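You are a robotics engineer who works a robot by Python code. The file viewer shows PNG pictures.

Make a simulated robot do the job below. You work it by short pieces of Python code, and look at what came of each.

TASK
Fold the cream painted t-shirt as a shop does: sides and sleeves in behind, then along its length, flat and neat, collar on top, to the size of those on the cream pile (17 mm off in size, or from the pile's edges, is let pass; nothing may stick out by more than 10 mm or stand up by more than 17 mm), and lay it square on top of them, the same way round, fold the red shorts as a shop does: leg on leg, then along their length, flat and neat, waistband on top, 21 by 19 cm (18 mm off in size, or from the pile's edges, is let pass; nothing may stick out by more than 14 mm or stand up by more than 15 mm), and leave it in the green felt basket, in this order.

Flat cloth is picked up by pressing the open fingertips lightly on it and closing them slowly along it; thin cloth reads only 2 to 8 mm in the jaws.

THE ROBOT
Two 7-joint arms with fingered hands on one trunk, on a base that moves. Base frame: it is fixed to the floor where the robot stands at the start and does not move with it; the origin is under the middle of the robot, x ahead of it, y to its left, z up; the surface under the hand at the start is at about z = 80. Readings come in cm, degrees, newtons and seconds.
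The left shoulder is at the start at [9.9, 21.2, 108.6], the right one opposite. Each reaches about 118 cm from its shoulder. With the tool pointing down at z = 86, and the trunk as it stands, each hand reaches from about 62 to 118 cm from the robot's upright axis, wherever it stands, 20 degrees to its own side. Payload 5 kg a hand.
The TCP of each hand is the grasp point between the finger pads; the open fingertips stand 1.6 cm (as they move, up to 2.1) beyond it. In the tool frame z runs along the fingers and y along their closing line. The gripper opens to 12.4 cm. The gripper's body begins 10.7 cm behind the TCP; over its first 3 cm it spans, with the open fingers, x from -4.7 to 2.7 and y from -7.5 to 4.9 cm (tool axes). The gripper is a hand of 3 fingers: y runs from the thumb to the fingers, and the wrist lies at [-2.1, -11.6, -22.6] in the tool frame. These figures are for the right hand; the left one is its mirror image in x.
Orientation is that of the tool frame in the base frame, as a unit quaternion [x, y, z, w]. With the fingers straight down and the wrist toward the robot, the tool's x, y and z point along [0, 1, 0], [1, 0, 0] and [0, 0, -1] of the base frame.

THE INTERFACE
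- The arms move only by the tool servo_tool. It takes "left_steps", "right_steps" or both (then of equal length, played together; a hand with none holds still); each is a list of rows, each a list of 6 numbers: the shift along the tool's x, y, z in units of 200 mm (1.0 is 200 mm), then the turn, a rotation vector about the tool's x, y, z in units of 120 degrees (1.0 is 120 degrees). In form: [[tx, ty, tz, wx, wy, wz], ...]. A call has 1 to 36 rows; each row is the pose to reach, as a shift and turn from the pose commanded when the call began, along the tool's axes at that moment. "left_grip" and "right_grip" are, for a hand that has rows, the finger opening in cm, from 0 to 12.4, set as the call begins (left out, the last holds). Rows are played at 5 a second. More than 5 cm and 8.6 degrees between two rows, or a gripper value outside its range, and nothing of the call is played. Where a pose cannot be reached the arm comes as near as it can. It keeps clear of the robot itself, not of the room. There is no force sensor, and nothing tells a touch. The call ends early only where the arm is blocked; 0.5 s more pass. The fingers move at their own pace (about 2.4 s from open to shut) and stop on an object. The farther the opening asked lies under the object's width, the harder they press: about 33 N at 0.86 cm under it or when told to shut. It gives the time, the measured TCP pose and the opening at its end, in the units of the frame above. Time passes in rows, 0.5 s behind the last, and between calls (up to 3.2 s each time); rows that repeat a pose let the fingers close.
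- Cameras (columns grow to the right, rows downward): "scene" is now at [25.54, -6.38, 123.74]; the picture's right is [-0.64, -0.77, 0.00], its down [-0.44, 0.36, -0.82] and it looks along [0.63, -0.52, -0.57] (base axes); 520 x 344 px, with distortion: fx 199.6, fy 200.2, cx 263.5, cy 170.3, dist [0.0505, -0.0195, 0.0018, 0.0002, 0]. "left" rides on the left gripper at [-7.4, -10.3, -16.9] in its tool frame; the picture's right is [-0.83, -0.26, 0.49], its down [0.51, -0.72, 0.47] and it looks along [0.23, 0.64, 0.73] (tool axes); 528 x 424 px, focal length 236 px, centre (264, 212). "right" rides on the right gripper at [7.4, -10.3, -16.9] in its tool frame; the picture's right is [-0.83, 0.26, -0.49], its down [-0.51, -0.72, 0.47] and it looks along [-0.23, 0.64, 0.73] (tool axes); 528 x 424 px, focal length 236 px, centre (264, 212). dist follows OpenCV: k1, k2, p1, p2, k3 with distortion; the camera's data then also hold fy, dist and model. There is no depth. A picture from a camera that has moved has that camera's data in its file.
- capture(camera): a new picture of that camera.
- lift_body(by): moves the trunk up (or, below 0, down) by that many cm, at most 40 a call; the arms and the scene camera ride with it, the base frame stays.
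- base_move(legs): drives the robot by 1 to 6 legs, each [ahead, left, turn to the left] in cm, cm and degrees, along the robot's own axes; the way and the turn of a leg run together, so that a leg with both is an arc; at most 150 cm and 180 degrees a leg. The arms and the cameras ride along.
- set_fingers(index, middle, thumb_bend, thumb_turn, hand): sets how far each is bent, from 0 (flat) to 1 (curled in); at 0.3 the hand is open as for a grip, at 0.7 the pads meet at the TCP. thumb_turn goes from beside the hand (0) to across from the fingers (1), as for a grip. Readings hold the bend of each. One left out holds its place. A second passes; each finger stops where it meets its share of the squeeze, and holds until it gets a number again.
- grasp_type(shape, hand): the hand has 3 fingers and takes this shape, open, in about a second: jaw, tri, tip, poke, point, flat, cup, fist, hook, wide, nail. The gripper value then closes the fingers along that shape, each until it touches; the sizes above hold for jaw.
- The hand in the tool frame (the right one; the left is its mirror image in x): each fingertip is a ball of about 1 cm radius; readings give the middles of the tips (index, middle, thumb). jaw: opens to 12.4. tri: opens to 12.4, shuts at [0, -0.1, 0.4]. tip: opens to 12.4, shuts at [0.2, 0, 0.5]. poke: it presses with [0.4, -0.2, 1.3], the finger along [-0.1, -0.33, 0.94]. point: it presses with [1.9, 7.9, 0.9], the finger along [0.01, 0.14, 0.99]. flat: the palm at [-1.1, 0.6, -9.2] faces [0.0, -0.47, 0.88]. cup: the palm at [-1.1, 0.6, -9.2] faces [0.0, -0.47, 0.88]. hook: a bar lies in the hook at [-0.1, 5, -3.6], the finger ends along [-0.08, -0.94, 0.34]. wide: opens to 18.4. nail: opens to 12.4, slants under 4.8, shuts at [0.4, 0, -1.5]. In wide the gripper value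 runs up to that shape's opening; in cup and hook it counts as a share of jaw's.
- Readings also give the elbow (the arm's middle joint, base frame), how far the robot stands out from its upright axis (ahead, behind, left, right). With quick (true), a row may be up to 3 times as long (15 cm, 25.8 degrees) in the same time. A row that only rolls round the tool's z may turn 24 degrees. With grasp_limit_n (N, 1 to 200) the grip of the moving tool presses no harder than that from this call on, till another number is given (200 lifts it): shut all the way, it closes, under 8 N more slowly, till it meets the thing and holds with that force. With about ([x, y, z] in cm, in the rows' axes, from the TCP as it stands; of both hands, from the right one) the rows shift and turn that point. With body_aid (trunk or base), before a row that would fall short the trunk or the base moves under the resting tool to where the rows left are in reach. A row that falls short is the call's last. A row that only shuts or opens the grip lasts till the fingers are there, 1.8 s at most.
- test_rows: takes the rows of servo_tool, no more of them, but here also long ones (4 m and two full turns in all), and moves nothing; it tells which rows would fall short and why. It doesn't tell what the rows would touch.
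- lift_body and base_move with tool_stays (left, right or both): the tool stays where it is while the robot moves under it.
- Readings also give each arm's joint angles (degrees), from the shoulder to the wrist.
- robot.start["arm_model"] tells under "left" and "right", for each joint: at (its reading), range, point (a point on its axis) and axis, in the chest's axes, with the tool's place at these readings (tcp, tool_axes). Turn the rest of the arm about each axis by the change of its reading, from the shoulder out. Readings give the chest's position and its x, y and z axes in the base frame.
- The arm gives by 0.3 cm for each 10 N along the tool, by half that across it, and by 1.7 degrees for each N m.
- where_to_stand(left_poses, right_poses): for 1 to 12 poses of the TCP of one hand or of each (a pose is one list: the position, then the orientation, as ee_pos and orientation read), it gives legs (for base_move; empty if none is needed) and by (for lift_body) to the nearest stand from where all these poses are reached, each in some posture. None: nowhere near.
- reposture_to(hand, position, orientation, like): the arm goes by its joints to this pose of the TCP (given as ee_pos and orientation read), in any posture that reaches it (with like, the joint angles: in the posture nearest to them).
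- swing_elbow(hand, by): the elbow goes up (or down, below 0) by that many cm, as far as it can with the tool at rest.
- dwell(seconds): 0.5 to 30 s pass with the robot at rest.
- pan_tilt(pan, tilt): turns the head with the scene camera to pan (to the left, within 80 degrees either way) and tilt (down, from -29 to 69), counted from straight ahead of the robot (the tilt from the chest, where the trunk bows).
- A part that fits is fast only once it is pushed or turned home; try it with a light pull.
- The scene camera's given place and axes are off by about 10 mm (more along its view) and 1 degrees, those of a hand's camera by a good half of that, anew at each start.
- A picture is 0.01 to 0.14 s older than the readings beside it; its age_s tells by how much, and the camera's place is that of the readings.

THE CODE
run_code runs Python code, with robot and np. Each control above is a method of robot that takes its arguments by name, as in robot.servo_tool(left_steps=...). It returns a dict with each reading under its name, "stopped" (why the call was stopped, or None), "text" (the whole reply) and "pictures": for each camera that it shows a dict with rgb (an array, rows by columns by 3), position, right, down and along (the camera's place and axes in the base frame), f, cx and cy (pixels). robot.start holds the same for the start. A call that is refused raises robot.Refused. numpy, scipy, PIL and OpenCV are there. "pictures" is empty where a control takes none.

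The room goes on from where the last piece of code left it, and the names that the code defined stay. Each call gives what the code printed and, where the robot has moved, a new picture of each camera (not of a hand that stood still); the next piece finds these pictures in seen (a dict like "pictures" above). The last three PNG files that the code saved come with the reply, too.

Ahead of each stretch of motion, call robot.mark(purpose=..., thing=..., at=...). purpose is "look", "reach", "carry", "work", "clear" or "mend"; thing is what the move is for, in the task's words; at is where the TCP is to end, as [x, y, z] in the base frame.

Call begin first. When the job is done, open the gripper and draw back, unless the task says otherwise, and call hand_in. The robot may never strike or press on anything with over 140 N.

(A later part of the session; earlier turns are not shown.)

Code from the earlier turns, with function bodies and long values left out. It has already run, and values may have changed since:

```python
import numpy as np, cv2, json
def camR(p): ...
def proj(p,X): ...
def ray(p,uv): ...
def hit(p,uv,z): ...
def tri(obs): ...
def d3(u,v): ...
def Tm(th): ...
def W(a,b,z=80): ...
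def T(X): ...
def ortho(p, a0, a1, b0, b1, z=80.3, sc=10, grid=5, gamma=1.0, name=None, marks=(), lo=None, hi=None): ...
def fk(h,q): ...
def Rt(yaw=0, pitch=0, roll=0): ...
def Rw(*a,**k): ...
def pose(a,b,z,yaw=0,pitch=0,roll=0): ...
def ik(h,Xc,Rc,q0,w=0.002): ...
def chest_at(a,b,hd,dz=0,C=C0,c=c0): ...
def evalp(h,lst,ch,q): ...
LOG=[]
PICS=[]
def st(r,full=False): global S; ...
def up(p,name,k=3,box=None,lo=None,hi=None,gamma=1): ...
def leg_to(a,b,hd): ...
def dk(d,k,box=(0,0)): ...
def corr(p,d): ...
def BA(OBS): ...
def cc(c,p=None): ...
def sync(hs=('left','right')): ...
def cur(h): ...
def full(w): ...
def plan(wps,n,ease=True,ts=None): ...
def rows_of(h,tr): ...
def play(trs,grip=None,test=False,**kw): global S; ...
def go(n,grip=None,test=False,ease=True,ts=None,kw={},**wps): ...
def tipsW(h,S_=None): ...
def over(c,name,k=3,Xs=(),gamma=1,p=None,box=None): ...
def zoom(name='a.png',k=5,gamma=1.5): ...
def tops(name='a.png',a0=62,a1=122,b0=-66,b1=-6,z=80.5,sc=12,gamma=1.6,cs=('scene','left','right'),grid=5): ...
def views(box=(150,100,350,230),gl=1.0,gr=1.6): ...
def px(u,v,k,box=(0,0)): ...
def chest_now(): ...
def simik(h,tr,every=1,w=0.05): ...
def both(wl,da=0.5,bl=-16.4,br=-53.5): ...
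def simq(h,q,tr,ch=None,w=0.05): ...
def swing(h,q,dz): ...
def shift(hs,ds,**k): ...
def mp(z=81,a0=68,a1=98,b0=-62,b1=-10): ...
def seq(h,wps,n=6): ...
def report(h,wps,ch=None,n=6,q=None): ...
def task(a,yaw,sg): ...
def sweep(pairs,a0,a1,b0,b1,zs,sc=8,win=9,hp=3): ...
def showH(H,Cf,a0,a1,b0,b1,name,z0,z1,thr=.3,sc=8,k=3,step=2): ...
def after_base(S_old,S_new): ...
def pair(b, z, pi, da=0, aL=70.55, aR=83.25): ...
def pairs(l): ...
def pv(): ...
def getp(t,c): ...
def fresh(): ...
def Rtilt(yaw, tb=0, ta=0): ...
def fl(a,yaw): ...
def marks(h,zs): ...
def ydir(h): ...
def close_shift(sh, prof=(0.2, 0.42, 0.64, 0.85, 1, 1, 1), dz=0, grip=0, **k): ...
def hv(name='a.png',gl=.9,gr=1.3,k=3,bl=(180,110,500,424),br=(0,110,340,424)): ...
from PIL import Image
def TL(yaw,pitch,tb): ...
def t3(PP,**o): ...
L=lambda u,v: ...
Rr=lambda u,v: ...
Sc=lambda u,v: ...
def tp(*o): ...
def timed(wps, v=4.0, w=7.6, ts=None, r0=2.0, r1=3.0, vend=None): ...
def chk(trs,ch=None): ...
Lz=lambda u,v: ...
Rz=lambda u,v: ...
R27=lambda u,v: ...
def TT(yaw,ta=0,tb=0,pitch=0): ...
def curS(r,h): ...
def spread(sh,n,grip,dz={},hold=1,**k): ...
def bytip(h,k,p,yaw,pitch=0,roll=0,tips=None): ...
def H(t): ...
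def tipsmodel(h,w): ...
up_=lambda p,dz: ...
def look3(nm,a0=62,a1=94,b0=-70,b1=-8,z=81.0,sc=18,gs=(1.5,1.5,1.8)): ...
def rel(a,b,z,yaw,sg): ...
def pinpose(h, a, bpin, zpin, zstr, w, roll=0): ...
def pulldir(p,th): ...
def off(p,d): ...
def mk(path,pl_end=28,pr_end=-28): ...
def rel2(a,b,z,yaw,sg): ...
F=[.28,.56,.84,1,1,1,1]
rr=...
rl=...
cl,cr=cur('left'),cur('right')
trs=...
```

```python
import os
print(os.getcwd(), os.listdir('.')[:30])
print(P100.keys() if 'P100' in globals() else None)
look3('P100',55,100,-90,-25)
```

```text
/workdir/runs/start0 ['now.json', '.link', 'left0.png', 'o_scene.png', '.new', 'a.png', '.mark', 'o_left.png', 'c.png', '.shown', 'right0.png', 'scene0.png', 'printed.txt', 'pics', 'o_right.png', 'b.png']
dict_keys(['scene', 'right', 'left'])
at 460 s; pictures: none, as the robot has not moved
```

View /workdir/runs/start0/a.png

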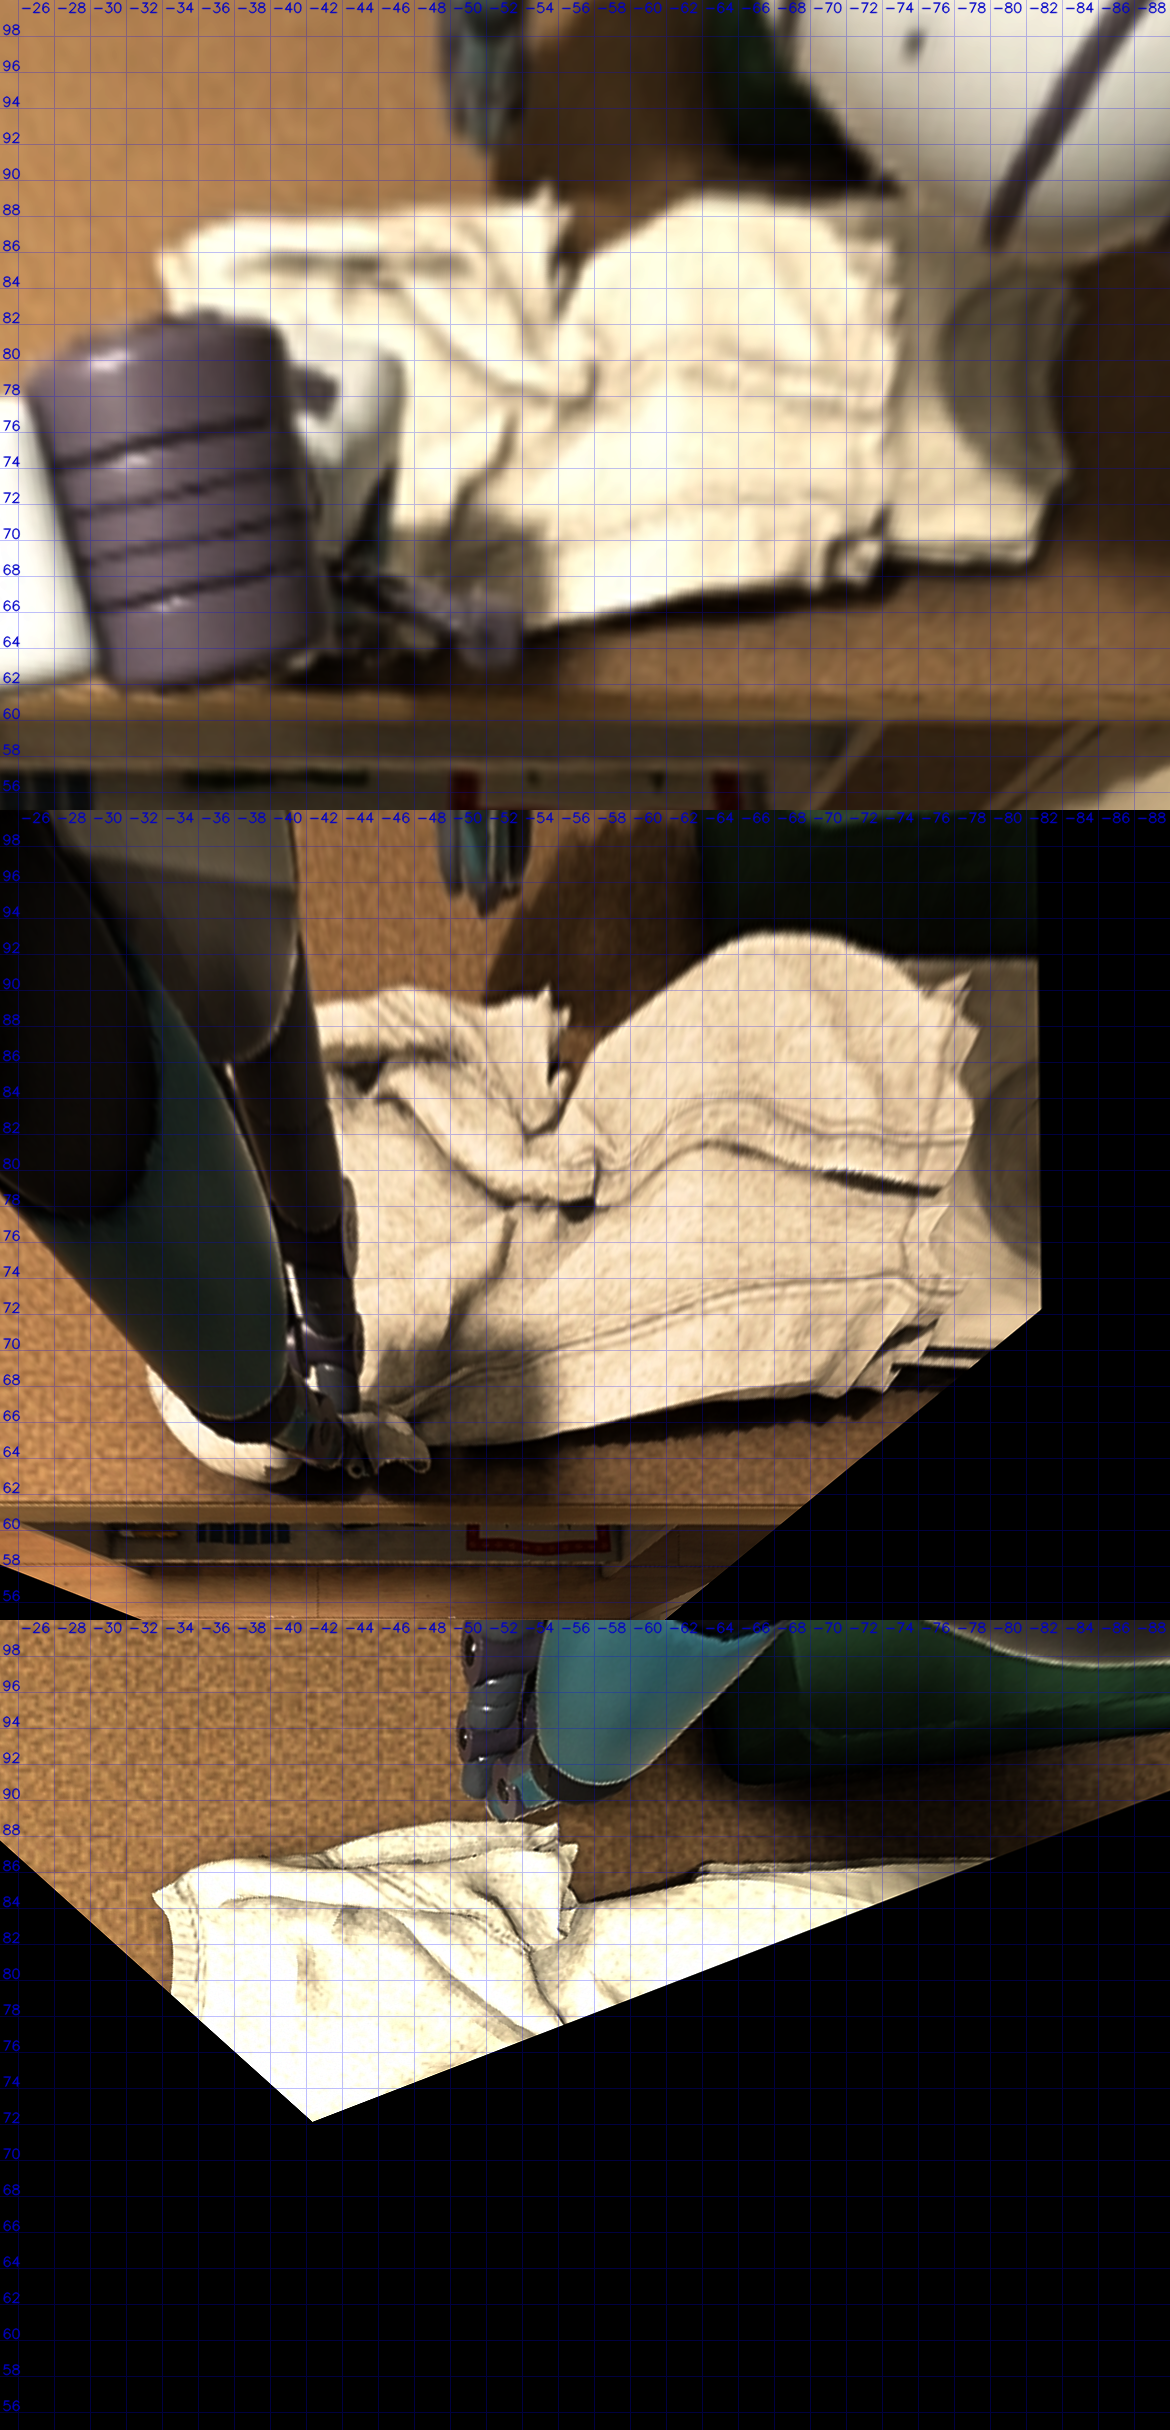

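```python
over('right','b.png',3,gamma=1.8,p=P100['right'])
over('left','c.png',3,gamma=1.5,p=P100['left'])
```

```text
at 460 s; pictures: b.png, c.png
```

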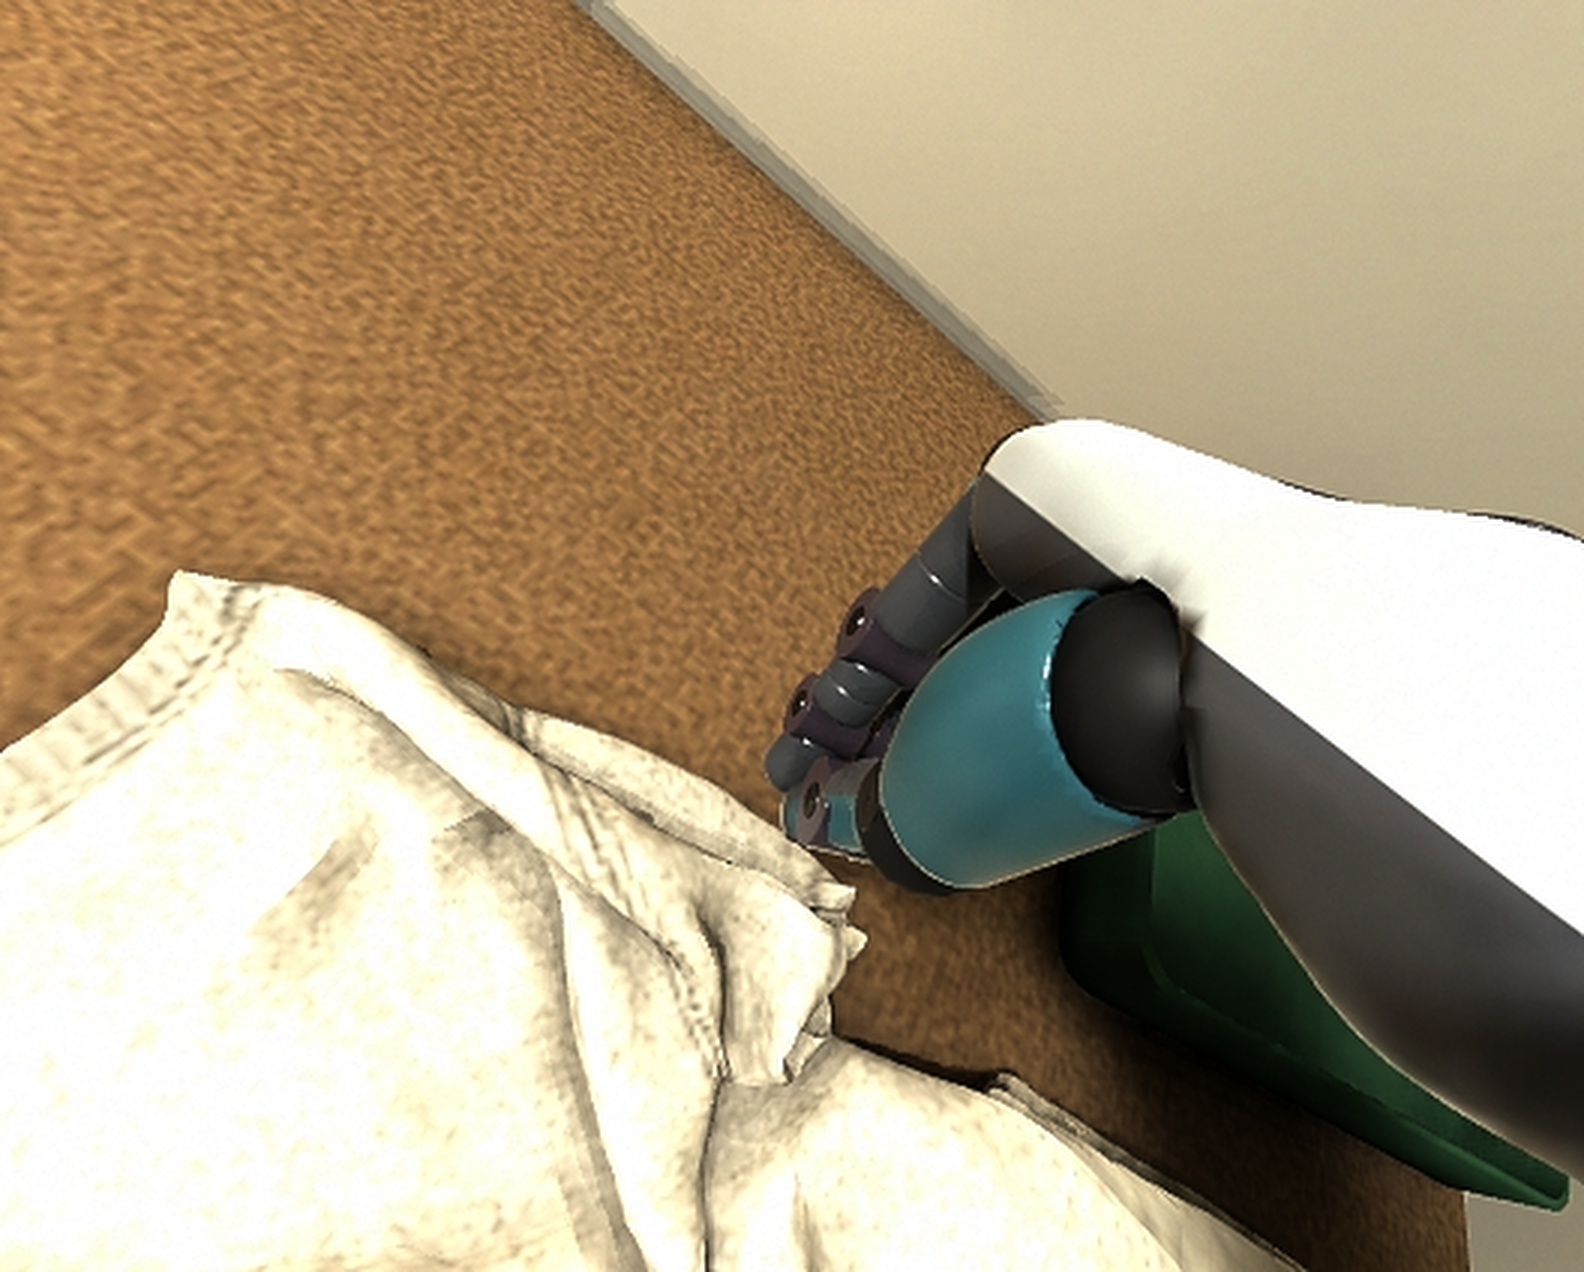

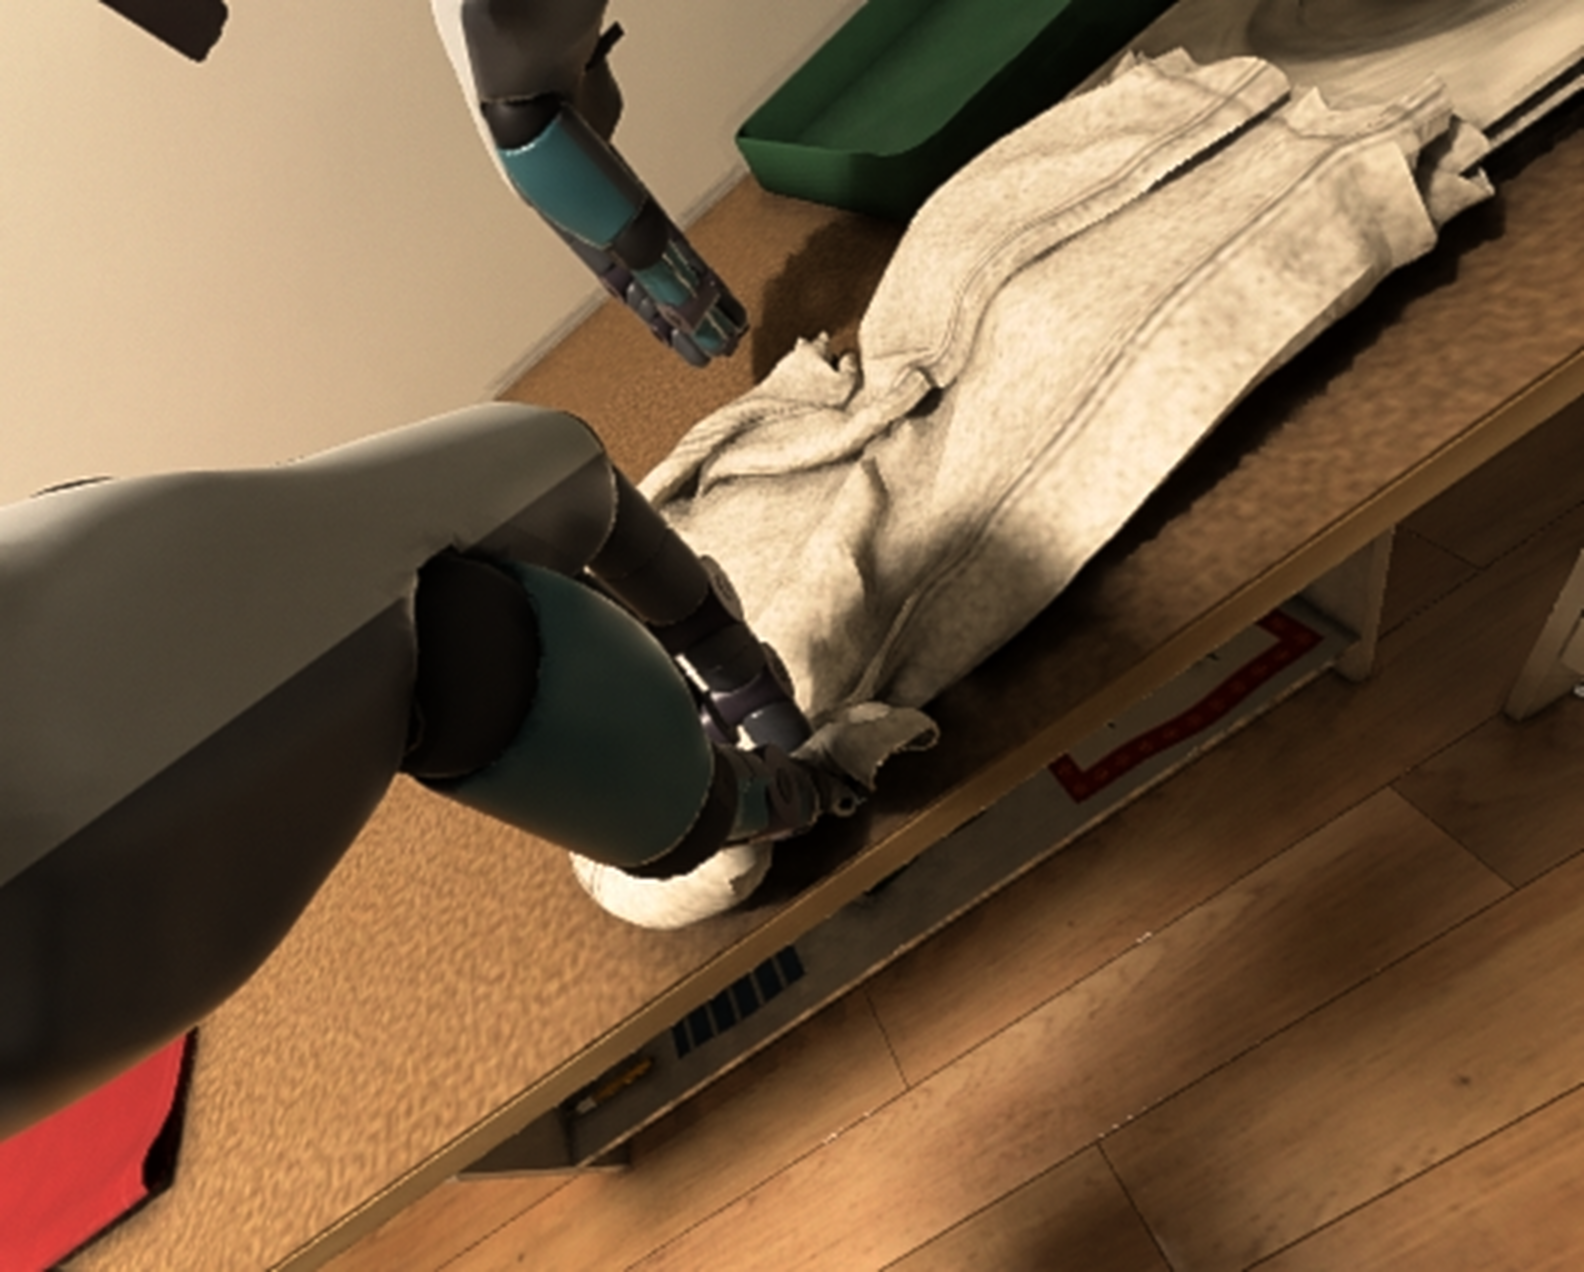

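```python
print(len(LOG))
def f6(x): return ' '.join('%5.1f'%v for v in x[:3])+' '+' '.join('%4.0f'%v for v in x[3:])
prev={}
for i,L in enumerate(LOG):
    s='%3d t%4.0f'%(i,L['t'])
    for h in ('left','right'):
        try:
            c=curS(L,h); w=L[h+'_gripper_width']
        except Exception as e:
            s+=' ?'; continue
        ch=h not in prev or np.abs(np.array(c)-prev[h][0]).max()>0.6 or abs(w-prev[h][1])>0.3
        prev[h]=(np.array(c),w)
        s+=' |'+((f6(c)+' w%.1f'%w) if ch else '')
    if i>=25: print(s)
```

```text
t 158 | 70.6 -23.7  91.5   -1   27  -68 w0.0 | 87.4 -24.0  91.3   13  -28  -63 w0.0
 52 t 160 | 69.4 -12.9  97.4  -11   21  -42 w3.5 | 87.9 -15.1  98.8   20  -18  -39 w3.6
 53 t 164 | 79.2 -31.1  86.6   -0    1   18 w8.6 | 84.3 -56.1  92.0    0   -0   -0 w3.6
 54 t 167 | 79.1 -16.9  85.2   -0    1    8 w8.6 |
 55 t 170 | 80.1  -7.9  95.2  -10    1   -0 w4.6 |
 56 t 172 | 67.8 -32.2  86.5   -0   11    0 w5.0 | 85.5 -28.6  89.2   18   -0   -0 w4.1
 57 t 174 | 67.6 -32.3  82.3   -0   11    0 w5.0 | 85.3 -28.5  85.1   18   -0   -0 w4.1
 58 t 176 | 65.2 -32.3  82.0   -0   11    0 w0.0 | 85.3 -28.5  85.1   18   -0   -0 w0.0
 59 t 181 | 57.5 -21.3  86.9  -48   -6    0 w0.0 |100.6 -21.6  86.9   58    0   -0 w0.0
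 60 t 186 | 68.1 -30.0  85.5   -5    1   -0 w3.6 |
 61 t 187 | 67.8 -30.4  81.8   -5    1   -0 w3.6 |
 62 t 188 | 67.1 -30.3  82.0   -5    1    0 w0.0 |
 63 t 192 | 61.6 -19.9  86.0  -42   -4   -0 w0.0 |104.2 -23.0  85.6   58    0   -0 w0.0
 64 t 194 | 69.1 -25.4  87.6  -15    1   -0 w5.4 |
 65 t 198 | 71.3 -26.0  81.9  -98    1   -0 w5.5 |
 66 t 200 | 71.3 -24.9  81.9  -98    1    0 w0.3 |
 67 t 204 | 64.4 -20.4  88.0 -116   -3   -0 w0.0 |104.1 -23.1  87.3   58    0   -0 w0.0
 68 t 206 | 68.1 -21.3  83.3 -116   -3   -0 w0.0 |107.4 -26.6  83.6   58    0   -0 w0.0
 69 t 209 | 67.5 -24.9  92.1 -105   -8   -0 w4.1 |105.0 -31.2  92.5   55   -0   -0 w4.0
 70 t 211 | 74.6 -41.5  86.5  -88    1   -0 w2.0 | 96.1 -46.2  86.6   83   -0   -0 w4.0
 71 t 213 | 75.7 -41.5  81.7  -88    1   -0 w2.0 | 96.9 -45.5  81.8   83   -0   -0 w4.0
 72 t 215 | | 96.5 -47.4  81.9   83   -0   -0 w0.0
 73 t 219 | 78.9 -52.9  81.7  -90    1   -0 w1.8 |100.1 -51.6  82.4   90   -0   -0 w0.0
 74 t 222 |104.1 -24.5  89.9  -40    1   -0 w3.8 |
 75 t 224 |107.9 -28.3  82.2  -40    6    0 w3.9 |
 76 t 226 |112.3 -24.3  82.2  -40    7   -0 w4.0 |
 77 t 232 |108.0 -22.8  88.1  -30    1   -0 w4.8 |
 78 t 234 |105.3 -23.9  81.8  -10    1   -0 w4.9 |
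 79 t 236 |107.5 -24.4  81.6  -10    1    0 w9.8 |
 80 t 237 |107.5 -24.1  84.5  -11    1    0 w9.6 |
 81 t 238 |107.6 -24.7  84.5  -14    1    0 w4.0 |
 82 t 240 |107.6 -24.5  81.8  -14    1    0 w4.0 |
 83 t 242 |106.4 -24.3  81.9  -14    1    0 w0.2 |
 84 t 245 |101.4 -24.2  88.7   -8   12    2 w0.0 | 98.0 -51.7  85.6   90   -0  -18 w0.0
 85 t 251 | 86.9 -24.3  84.3   -7   39    4 w0.0 | 90.2 -52.2  83.9   90   -0  -50 w0.0
 86 t 256 | 85.1 -24.3  83.2   -7   42    4 w0.0 |
 87 t 260 | 80.0 -21.9  93.1  -13   12    3 w3.0 | 83.1 -57.1  92.0   90   -0  -18 w3.1
 88 t 264 | 90.5 -27.8  82.2  -16   -2    0 w0.3 | 89.6 -48.8  82.2   90   -2   -0 w0.5
 89 t 266 | 86.0 -26.7  82.2  -16   -2    0 w9.4 | 89.6 -52.4  82.4   90   -2   -0 w7.7
 90 t 270 | 74.3 -26.4  82.3   43    1    0 w5.1 | 84.5 -38.2  81.7   90    1   -0 w2.2
 91 t 274 | 65.1 -19.1  87.6   26    1   -0 w5.1 | 84.4 -38.2  81.7   90    1   -0 w1.5
 92 t 277 | 67.2 -24.5  81.7   -0    1   -0 w4.5 | 75.0 -50.1  89.0   80   -0   -0 w3.0
 93 t 278 | 69.1 -24.5  81.7    0    1    0 w0.9 |
 94 t 282 | 78.6 -24.5  87.9   -0  -15   -0 w0.0 |
 95 t 285 | 86.9 -24.5  84.1   -0  -30   -0 w0.0 | 71.6 -43.7  85.0   80   -0   -0 w2.0
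 96 t 289 | | 82.2 -49.1  82.8   90    1    0 w4.9
 97 t 293 | | 80.6 -58.2  84.1   90  -25    0 w5.0
 98 t 297 | 88.0 -23.4  90.0   -0   -0   -0 w2.7 | 80.1 -47.0  89.0   90   -0   -0 w1.9
 99 t 299 | 83.2 -22.1  82.4  -14   10   -0 w4.0 | 80.3 -47.4  82.0   90    1   -1 w9.7
100 t 301 | 86.9 -23.2  81.9  -14    2    0 w11.4 | 80.3 -47.4  81.8   90    1   -1 w9.0
101 t 305 | 78.0 -22.5  82.0  -14    1    0 w10.8 | 70.9 -49.0  81.8   90    1   -0 w9.1
102 t 307 | 80.8 -22.5  82.3  -14    2    0 w11.3 | 73.8 -48.9  82.2   90    1   -0 w9.0
103 t 309 | 82.8 -22.4  82.8  -14    7    0 w11.3 | 74.9 -49.0  82.2   90    1   -0 w9.0
104 t 312 | 91.9 -25.9  85.0  -14    6   -0 w11.3 | 76.5 -49.1  86.2   90    1   -0 w10.2
105 t 316 | 73.3 -51.4  87.1  -90   -2   -0 w4.9 | 86.2 -52.5  87.1   90    1    0 w4.8
106 t 318 | 73.1 -52.3  81.9  -90    1    0 w4.9 | 85.8 -52.4  81.9   90    1   -0 w4.9
107 t 320 | 73.1 -51.4  82.1  -90    1    0 w0.3 | 85.7 -51.5  82.1   90    1   -0 w0.0
108 t 322 | 70.0 -53.7  88.3  -90    1    0 w0.0 | 82.4 -53.8  88.3   90    1   -0 w0.0
109 t 324 | 69.0 -54.5  88.9  -90    1    0 w0.0 | 81.5 -54.7  89.1   90    1   -0 w0.0
110 t 330 | 70.5 -71.4  91.1  -90   28   -0 w0.0 | 82.9 -71.4  91.0   90  -27    0 w0.0
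111 t 332 | 70.6 -74.3  86.2  -90   14    1 w0.0 | 83.0 -74.1  86.3   90  -11    0 w0.0
112 t 334 | 70.6 -77.9  85.9  -90    0   -0 w7.8 | 83.0 -77.9  86.0   90    1   -0 w7.8
113 t 337 | 70.9 -71.0  86.1  -90    7    0 w0.5 | 83.2 -71.0  86.3   90   -7    0 w0.4
114 t 340 | 70.9 -76.1  86.2  -90    2   -0 w10.6 | 83.2 -76.1  86.0   90    1    0 w10.6
115 t 342 | 70.9 -77.6  88.3  -90    2   -0 w10.4 | 83.3 -77.5  88.1   90    0    0 w10.5
116 t 345 | 70.6 -45.0  86.9  -90   -0   -0 w4.7 | 83.1 -45.1  86.8   90    1    0 w4.6
117 t 348 | 70.5 -44.0  81.9  -90    2    0 w4.8 | 82.9 -43.5  81.8   90   -0    0 w4.7
118 t 350 | 70.4 -46.3  82.1  -90    2    0 w0.1 | 82.8 -45.8  82.0   90   -0    0 w0.0
119 t 354 | 70.6 -61.2  97.2  -90  -15   -0 w0.0 | 83.1 -60.9  97.2   90   17    0 w0.0
120 t 361 | 70.7 -75.8  89.5  -90  -32   -0 w0.0 | 83.2 -76.3  89.7   90   34    0 w0.0
121 t 367 | 70.8 -75.1  88.3  -90  -32   -0 w0.0 | 83.3 -75.1  88.4   90   34    0 w0.0
122 t 369 | 70.7 -80.2  95.1  -90   -5    0 w2.6 | 83.2 -80.1  95.4   90    5    0 w2.5
123 t 372 | 70.5 -70.6  86.7  -90   -0    0 w10.2 | 83.0 -70.6  86.8   90    0   -0 w10.3
124 t 374 | 70.5 -69.8  86.8  -90   -0    0 w10.0 | 82.8 -69.8  86.6   90    0   -0 w10.2
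125 t 376 | 70.5 -69.6  96.0  -90   -0    0 w10.1 | 82.9 -69.5  96.0   90   -0   -0 w10.2
126 t 379 | 72.3 -75.4  87.2  -90   -5   -0 w0.7 | 83.8 -75.4  86.9   90   10    0 w1.0
127 t 382 | 72.2 -69.5  86.8  -90   -0    0 w11.4 | 83.8 -69.6  86.8   90    1    0 w11.9
128 t 384 | 72.3 -71.1  86.5  -90   -2    0 w11.6 | 83.8 -71.3  86.6   90    4   -0 w11.9
129 t 387 | 72.2 -72.6  96.5  -90   -2    0 w11.7 | 84.0 -72.8  96.5   90    4   -0 w11.9
130 t 390 | 72.3 -68.0  97.3  -90    8   -0 w2.9 |
131 t 394 | 72.7 -67.9  91.4  -90    4   10 w2.8 | 81.7 -67.3  86.6   90    0   -0 w1.0
132 t 396 | 69.9 -67.7  94.1  -90    4   10 w3.0 | 81.5 -67.2  86.5   90    0   -0 w0.0
133 t 399 | 71.1 -67.2  97.8  -90    4   28 w3.1 |
134 t 401 | 69.8 -67.0  98.7  -91   -8   28 w3.0 |
135 t 403 | 71.3 -65.6  97.1  -90    0   24 w0.0 |
136 t 406 | 71.2 -68.2  97.0  -90    0   24 w5.3 |
137 t 410 | 69.9 -75.0  95.8 -110   35   16 w0.6 |
138 t 411 | | 81.7 -67.1  87.6   90   -0   -0 w0.0
139 t 414 | 70.0 -75.4  97.6  -90   -8    0 w4.5 | 83.3 -74.9  97.0   90   10   -0 w3.0
140 t 417 | 70.6 -75.5  88.1  -90  -32    0 w3.7 | 83.3 -74.0  88.2   90   32    0 w4.0
141 t 418 | 70.6 -72.5  88.0  -90  -32    0 w3.7 | 82.3 -71.1  87.8   90   32    0 w3.9
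142 t 420 | 70.5 -74.0  87.7  -90  -32    0 w0.0 | 82.3 -72.4  87.5   90   32   -0 w0.0
143 t 422 | 70.5 -75.0  90.8  -90  -32    0 w0.0 | 82.4 -73.5  90.8   90   32   -0 w0.0
144 t 424 | | 82.3 -71.9  92.7   90   32   -0 w2.9
145 t 426 | 70.6 -74.9  91.1  -90  -18   -0 w0.0 | 83.4 -72.8  89.1   90   14    0 w3.6
146 t 427 | | 83.3 -72.7  88.3   90    4   -0 w3.6
147 t 429 | | 83.3 -73.0  88.3   90    4   -0 w0.0
148 t 431 | 70.6 -74.3  93.1  -90  -12   -0 w0.0 | 83.9 -72.7  92.6   90    6    0 w0.0
149 t 436 | 69.3 -38.1  83.7  -90   28    0 w0.0 | 83.7 -38.2  83.5   90  -28   -0 w0.0
150 t 438 | 69.1 -33.5  82.3  -90   28    0 w0.0 | 83.6 -33.9  82.3   90  -28   -0 w0.0
151 t 441 | 67.3 -38.6  95.2  -90   -3    0 w2.9 | 86.1 -40.5  95.2   90    4    0 w2.7
152 t 445 | 69.8 -28.0  93.9   -5   -6    0 w3.6 | 87.2 -52.3  91.4    0   -0   -0 w3.9
153 t 451 | 65.3 -45.0  82.7   -0   -0   -0 w3.5 | 86.6 -52.4  82.2   -0  -12    0 w3.3
154 t 454 | 63.9 -45.0  82.0   -0    4    0 w0.0 | 87.4 -52.2  81.9   -0   -8   -0 w0.0
155 t 456 | 62.9 -44.3  85.6   -8    2   -0 w0.0 | 89.0 -51.2  85.5    8   -8    0 w0.0
at 460 s; pictures: none, as the robot has not moved
```

```python
print(len(PICS))
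idx={}
for n,(i,c,p) in enumerate(PICS): idx.setdefault(i,[]).append((n,c))
print({k:[c[0] for _,c in v] for k,v in idx.items() if k in (63,67,68,69,70,73,87,89,98,104,105,115,122,125)})
def gp(i,c):
    for n,cc_ in idx[i]:
        if cc_==c: return PICS[n][2]
ims=[]
for i in (67,69,87,98,104,115):
    im=gp(i,'scene')['rgb'][60:300,100:460]
    im=(255*(im/255.)**1.5).astype(np.uint8)
    ims.append(cv2.resize(im,None,fx=2.6,fy=2.6,interpolation=cv2.INTER_LANCZOS4))
Image.fromarray(np.vstack([np.hstack(ims[0:2]),np.hstack(ims[2:4]),np.hstack(ims[4:6])])).save('b.png')
```

```text
3
{}
Traceback (most recent call last):
  File "code233", line 10, in <module>
    im=gp(i,'scene')['rgb'][60:300,100:460]
       ~~^^^^^^^^^^^
  File "code233", line 6, in gp
    for n,cc_ in idx[i]:
                 ~~~^^^
KeyError: 67
at 460 s; pictures: none, as the robot has not moved
```

```python
ims=[]
names=[n for n in range(36,86) if 'P%d'%n in globals() and 'scene' in globals()['P%d'%n]]
for n in names:
    p=globals()['P%d'%n]['scene']
    im=ortho(cc('scene',p),58,118,-90,-5,z=81,sc=3.8,grid=0,gamma=1.5).copy()
    cv2.putText(im,'P%d'%n,(3,14),0,.5,(255,0,255),1); ims.append(im)
while len(ims)%6: ims.append(np.zeros_like(ims[0]))
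Image.fromarray(np.vstack([np.hstack(ims[i:i+6]) for i in range(0,len(ims),6)])).save('b.png')
```

```text
at 460 s; pictures: none, as the robot has not moved
```

View /workdir/runs/start0/b.png

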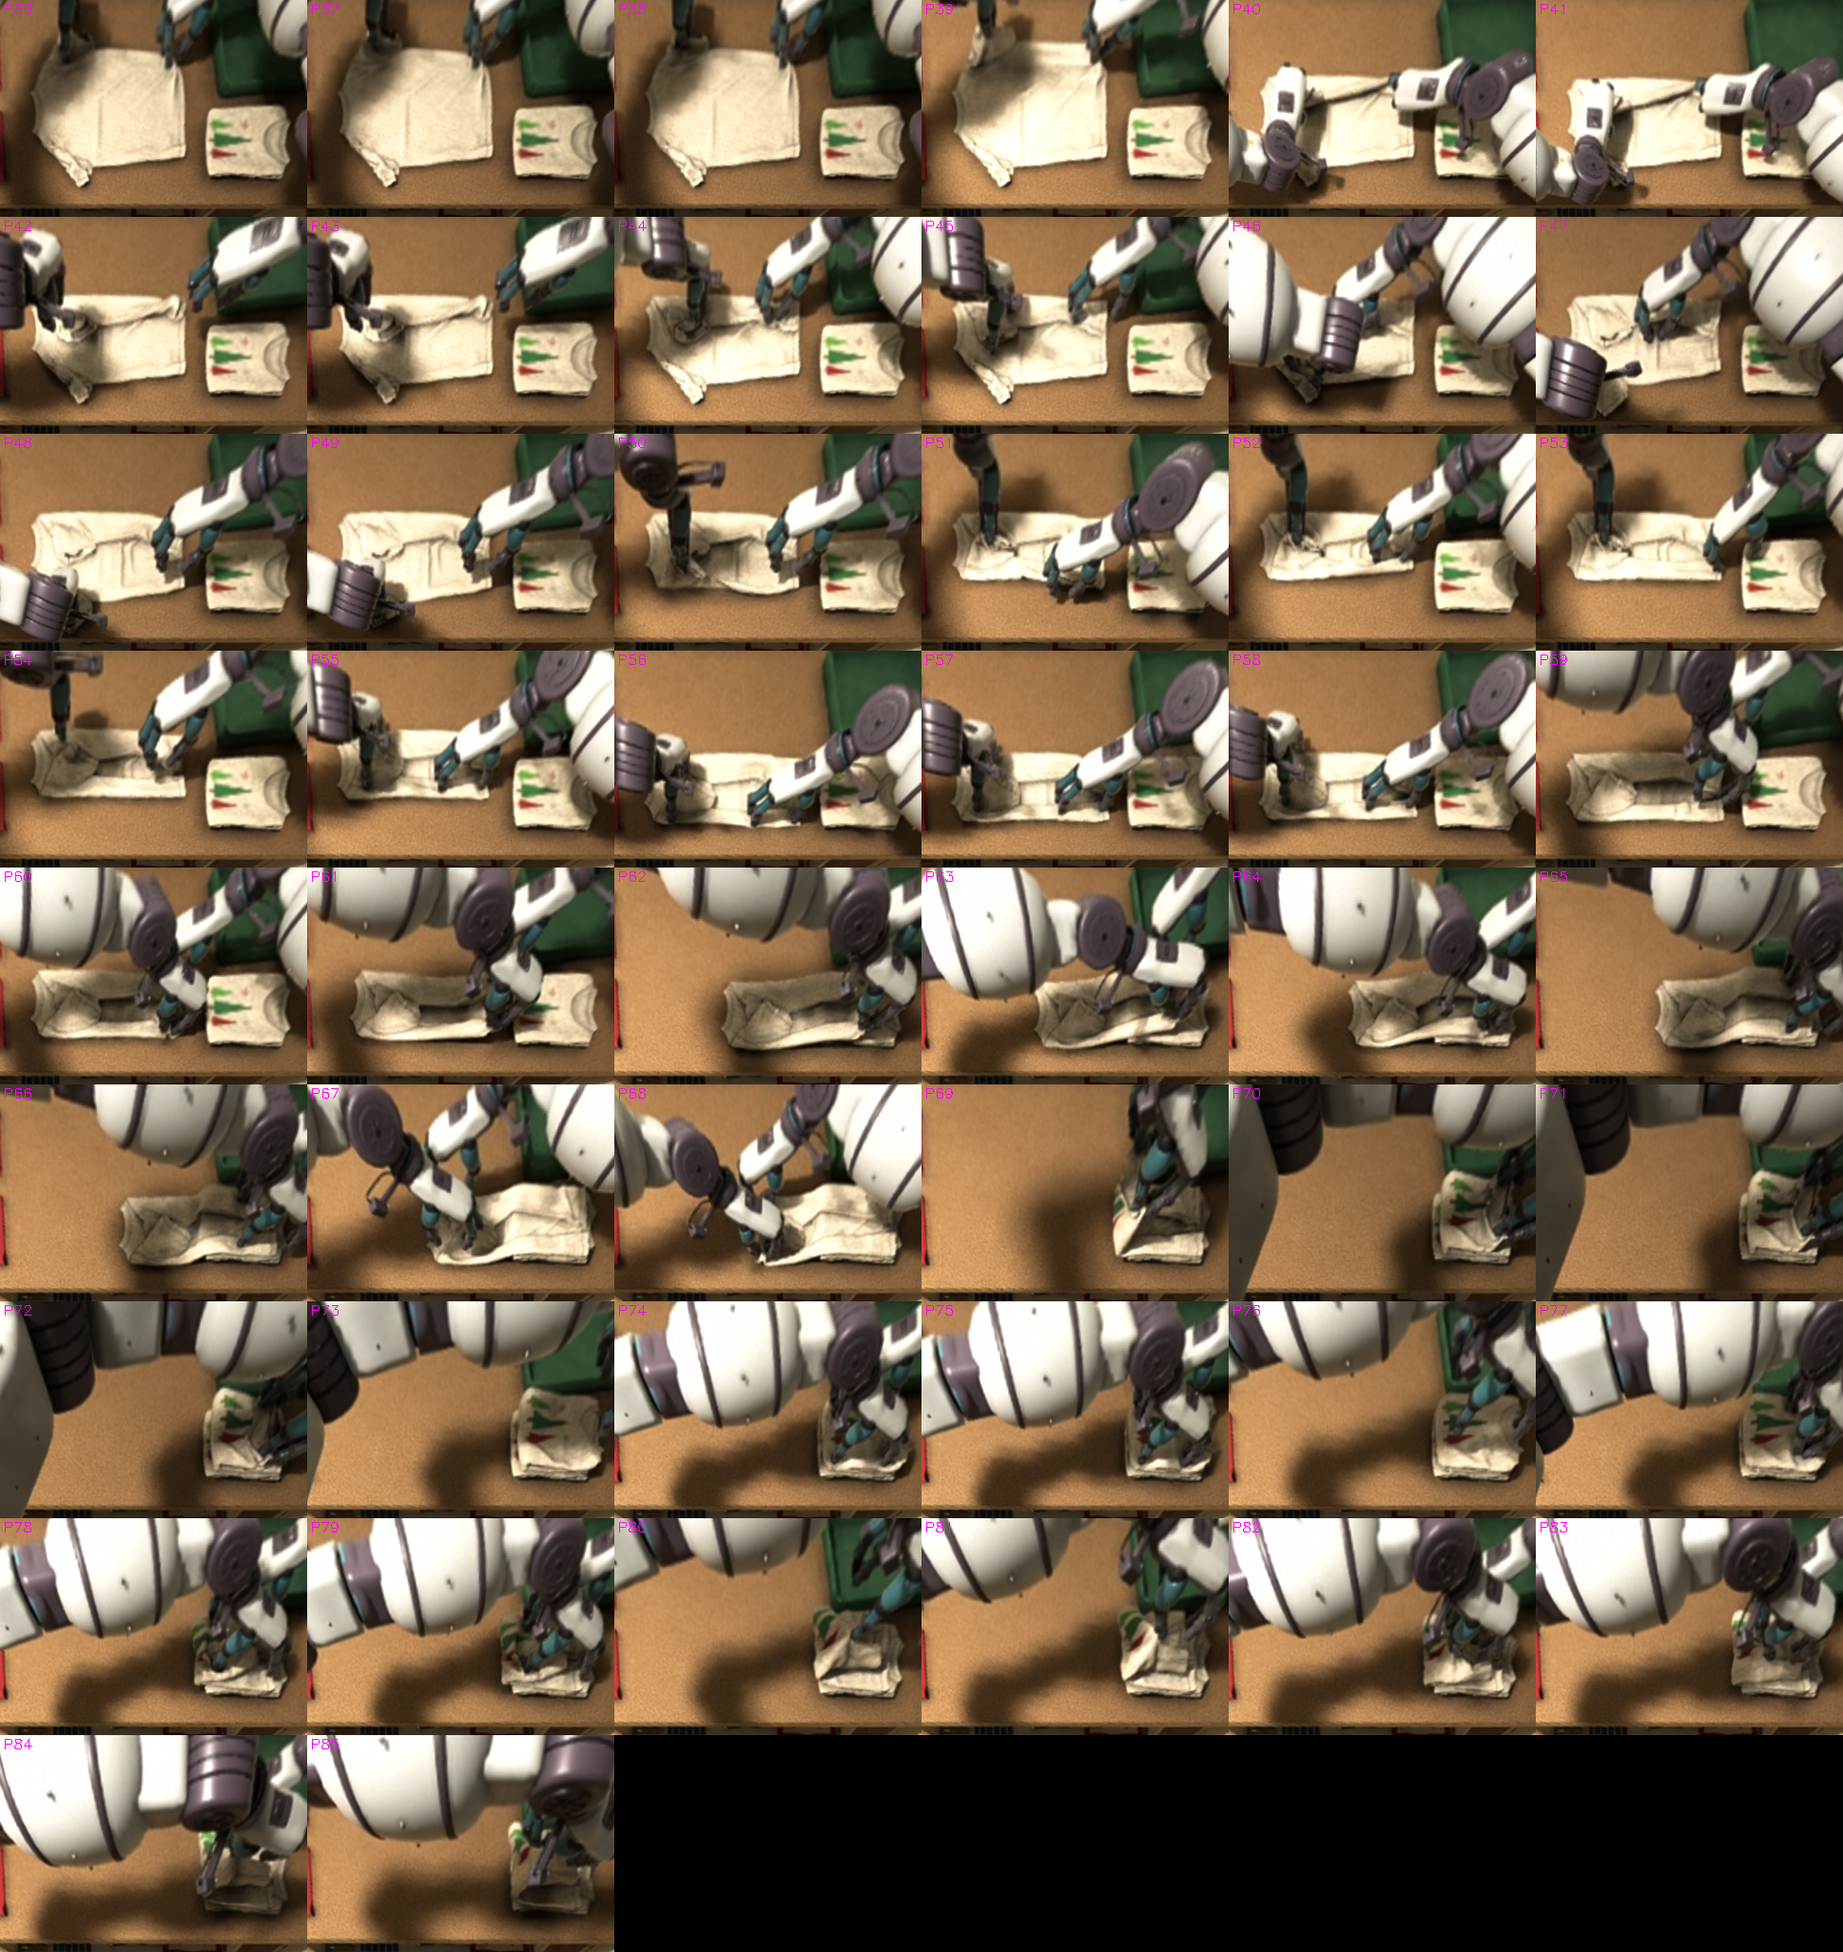

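```python
cams={c:cc(c,P100[c]) for c in ('scene','left','right')}
for c in cams: print(c,T(np.array(cams[c]['position'])).round(1))
zs=np.arange(80,86.01,.2)
H,Cf=sweep([cams['left'],cams['right']],74,92,-62,-40,zs,sc=12,win=9,hp=3)
showH(H,Cf,74,92,-62,-40,'b.png',80,85,thr=.35,sc=12,k=4,step=1)
ims=[ortho(cams[c],74,92,-62,-40,z=82.2,sc=40,grid=1,gamma=g) for c,g in (('right',2.5),('left',1.5),('scene',2))]
Image.fromarray(np.vstack([np.hstack(ims[:2]),np.hstack([ims[2],ims[2]*0])])).save('c.png')
```

```text
scene [ 25.2 -46.9 142.9]
left [ 50.8 -50.1 102.1]
right [ 80.  -44.8 103.9]
at 460 s; pictures: b.png, c.png
```

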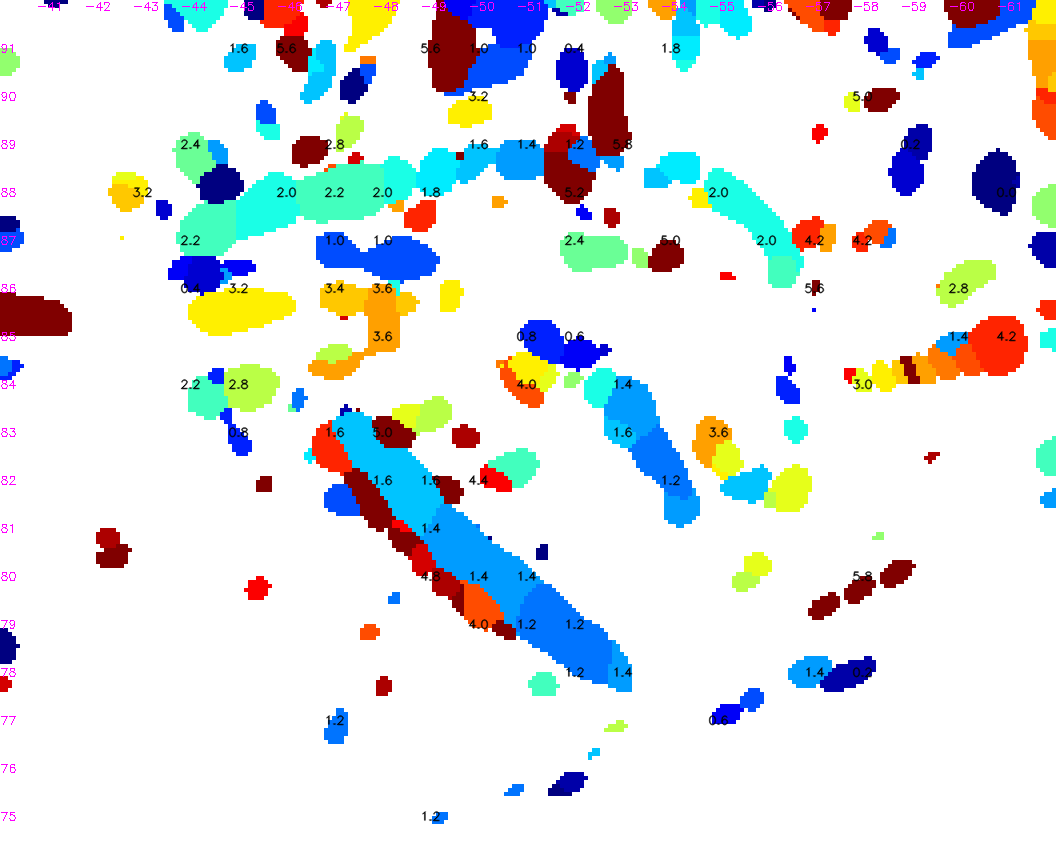

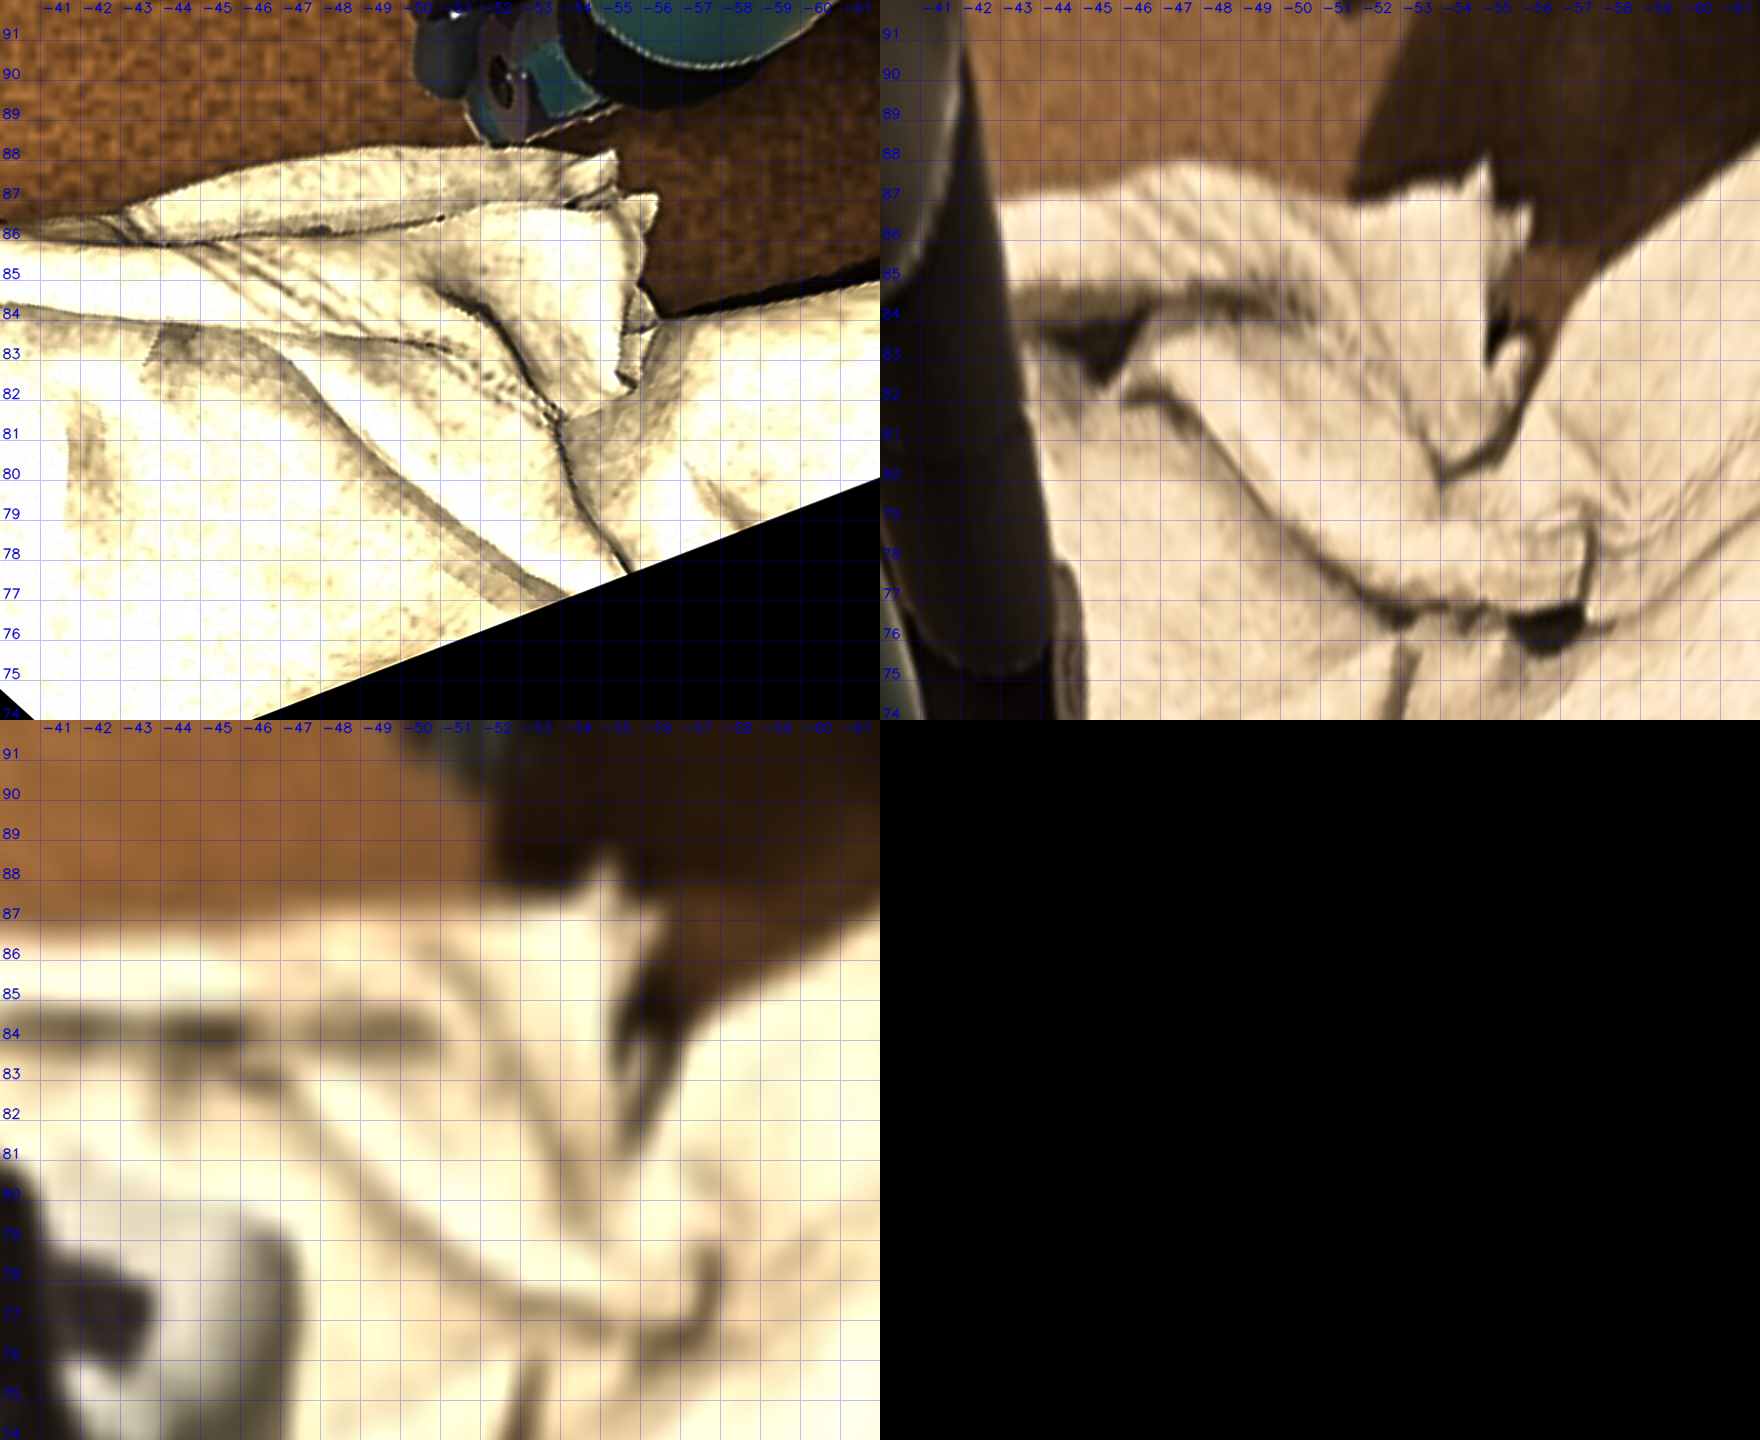

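```python
robot.mark(purpose='mend',thing='cream t-shirt: far sleeve',at=[float(x) for x in W(86.6,-53.6,81.8)])
trs=timed({'right':[(87.9,-52.8,85.6,2,-5,0),(87.4,-53.6,84.3,0,-3,0),(87.4,-53.6,81.85,0,-3,0)]},v=1.6,vend=0.7)
chk(trs)
play(trs,grip=3.2)
look3('P101',78,96,-64,-42,z=82,sc=32)
```

```text
right 7 rows; maxstep 5.0 |q6|min 70.0 err 0.1 marg 42.0 end [ 80.  30. -70.  87.  34. -70.  57.] elb [ 47. -89. 106.]
t 462.6 stopped None wall 30s ["right joints allow a turn about the tool's z of"]
  right [ 87.43 -53.9   81.71] err [ 0.03 -0.3  -0.14] rot [0.1 0.  0. ] w 3.2 tipz [81.08 81.08 81.56] tips [[0.96, 2.68, 0.48], [-1.61, 2.5, 0.49], [-0.01, -2.72, 0.3]] elb [ 47. -88. 106.] q [ 80.  30. -70.  86.  35. -70.  57.]
at 463 s; pictures: scene, right, a.png
```

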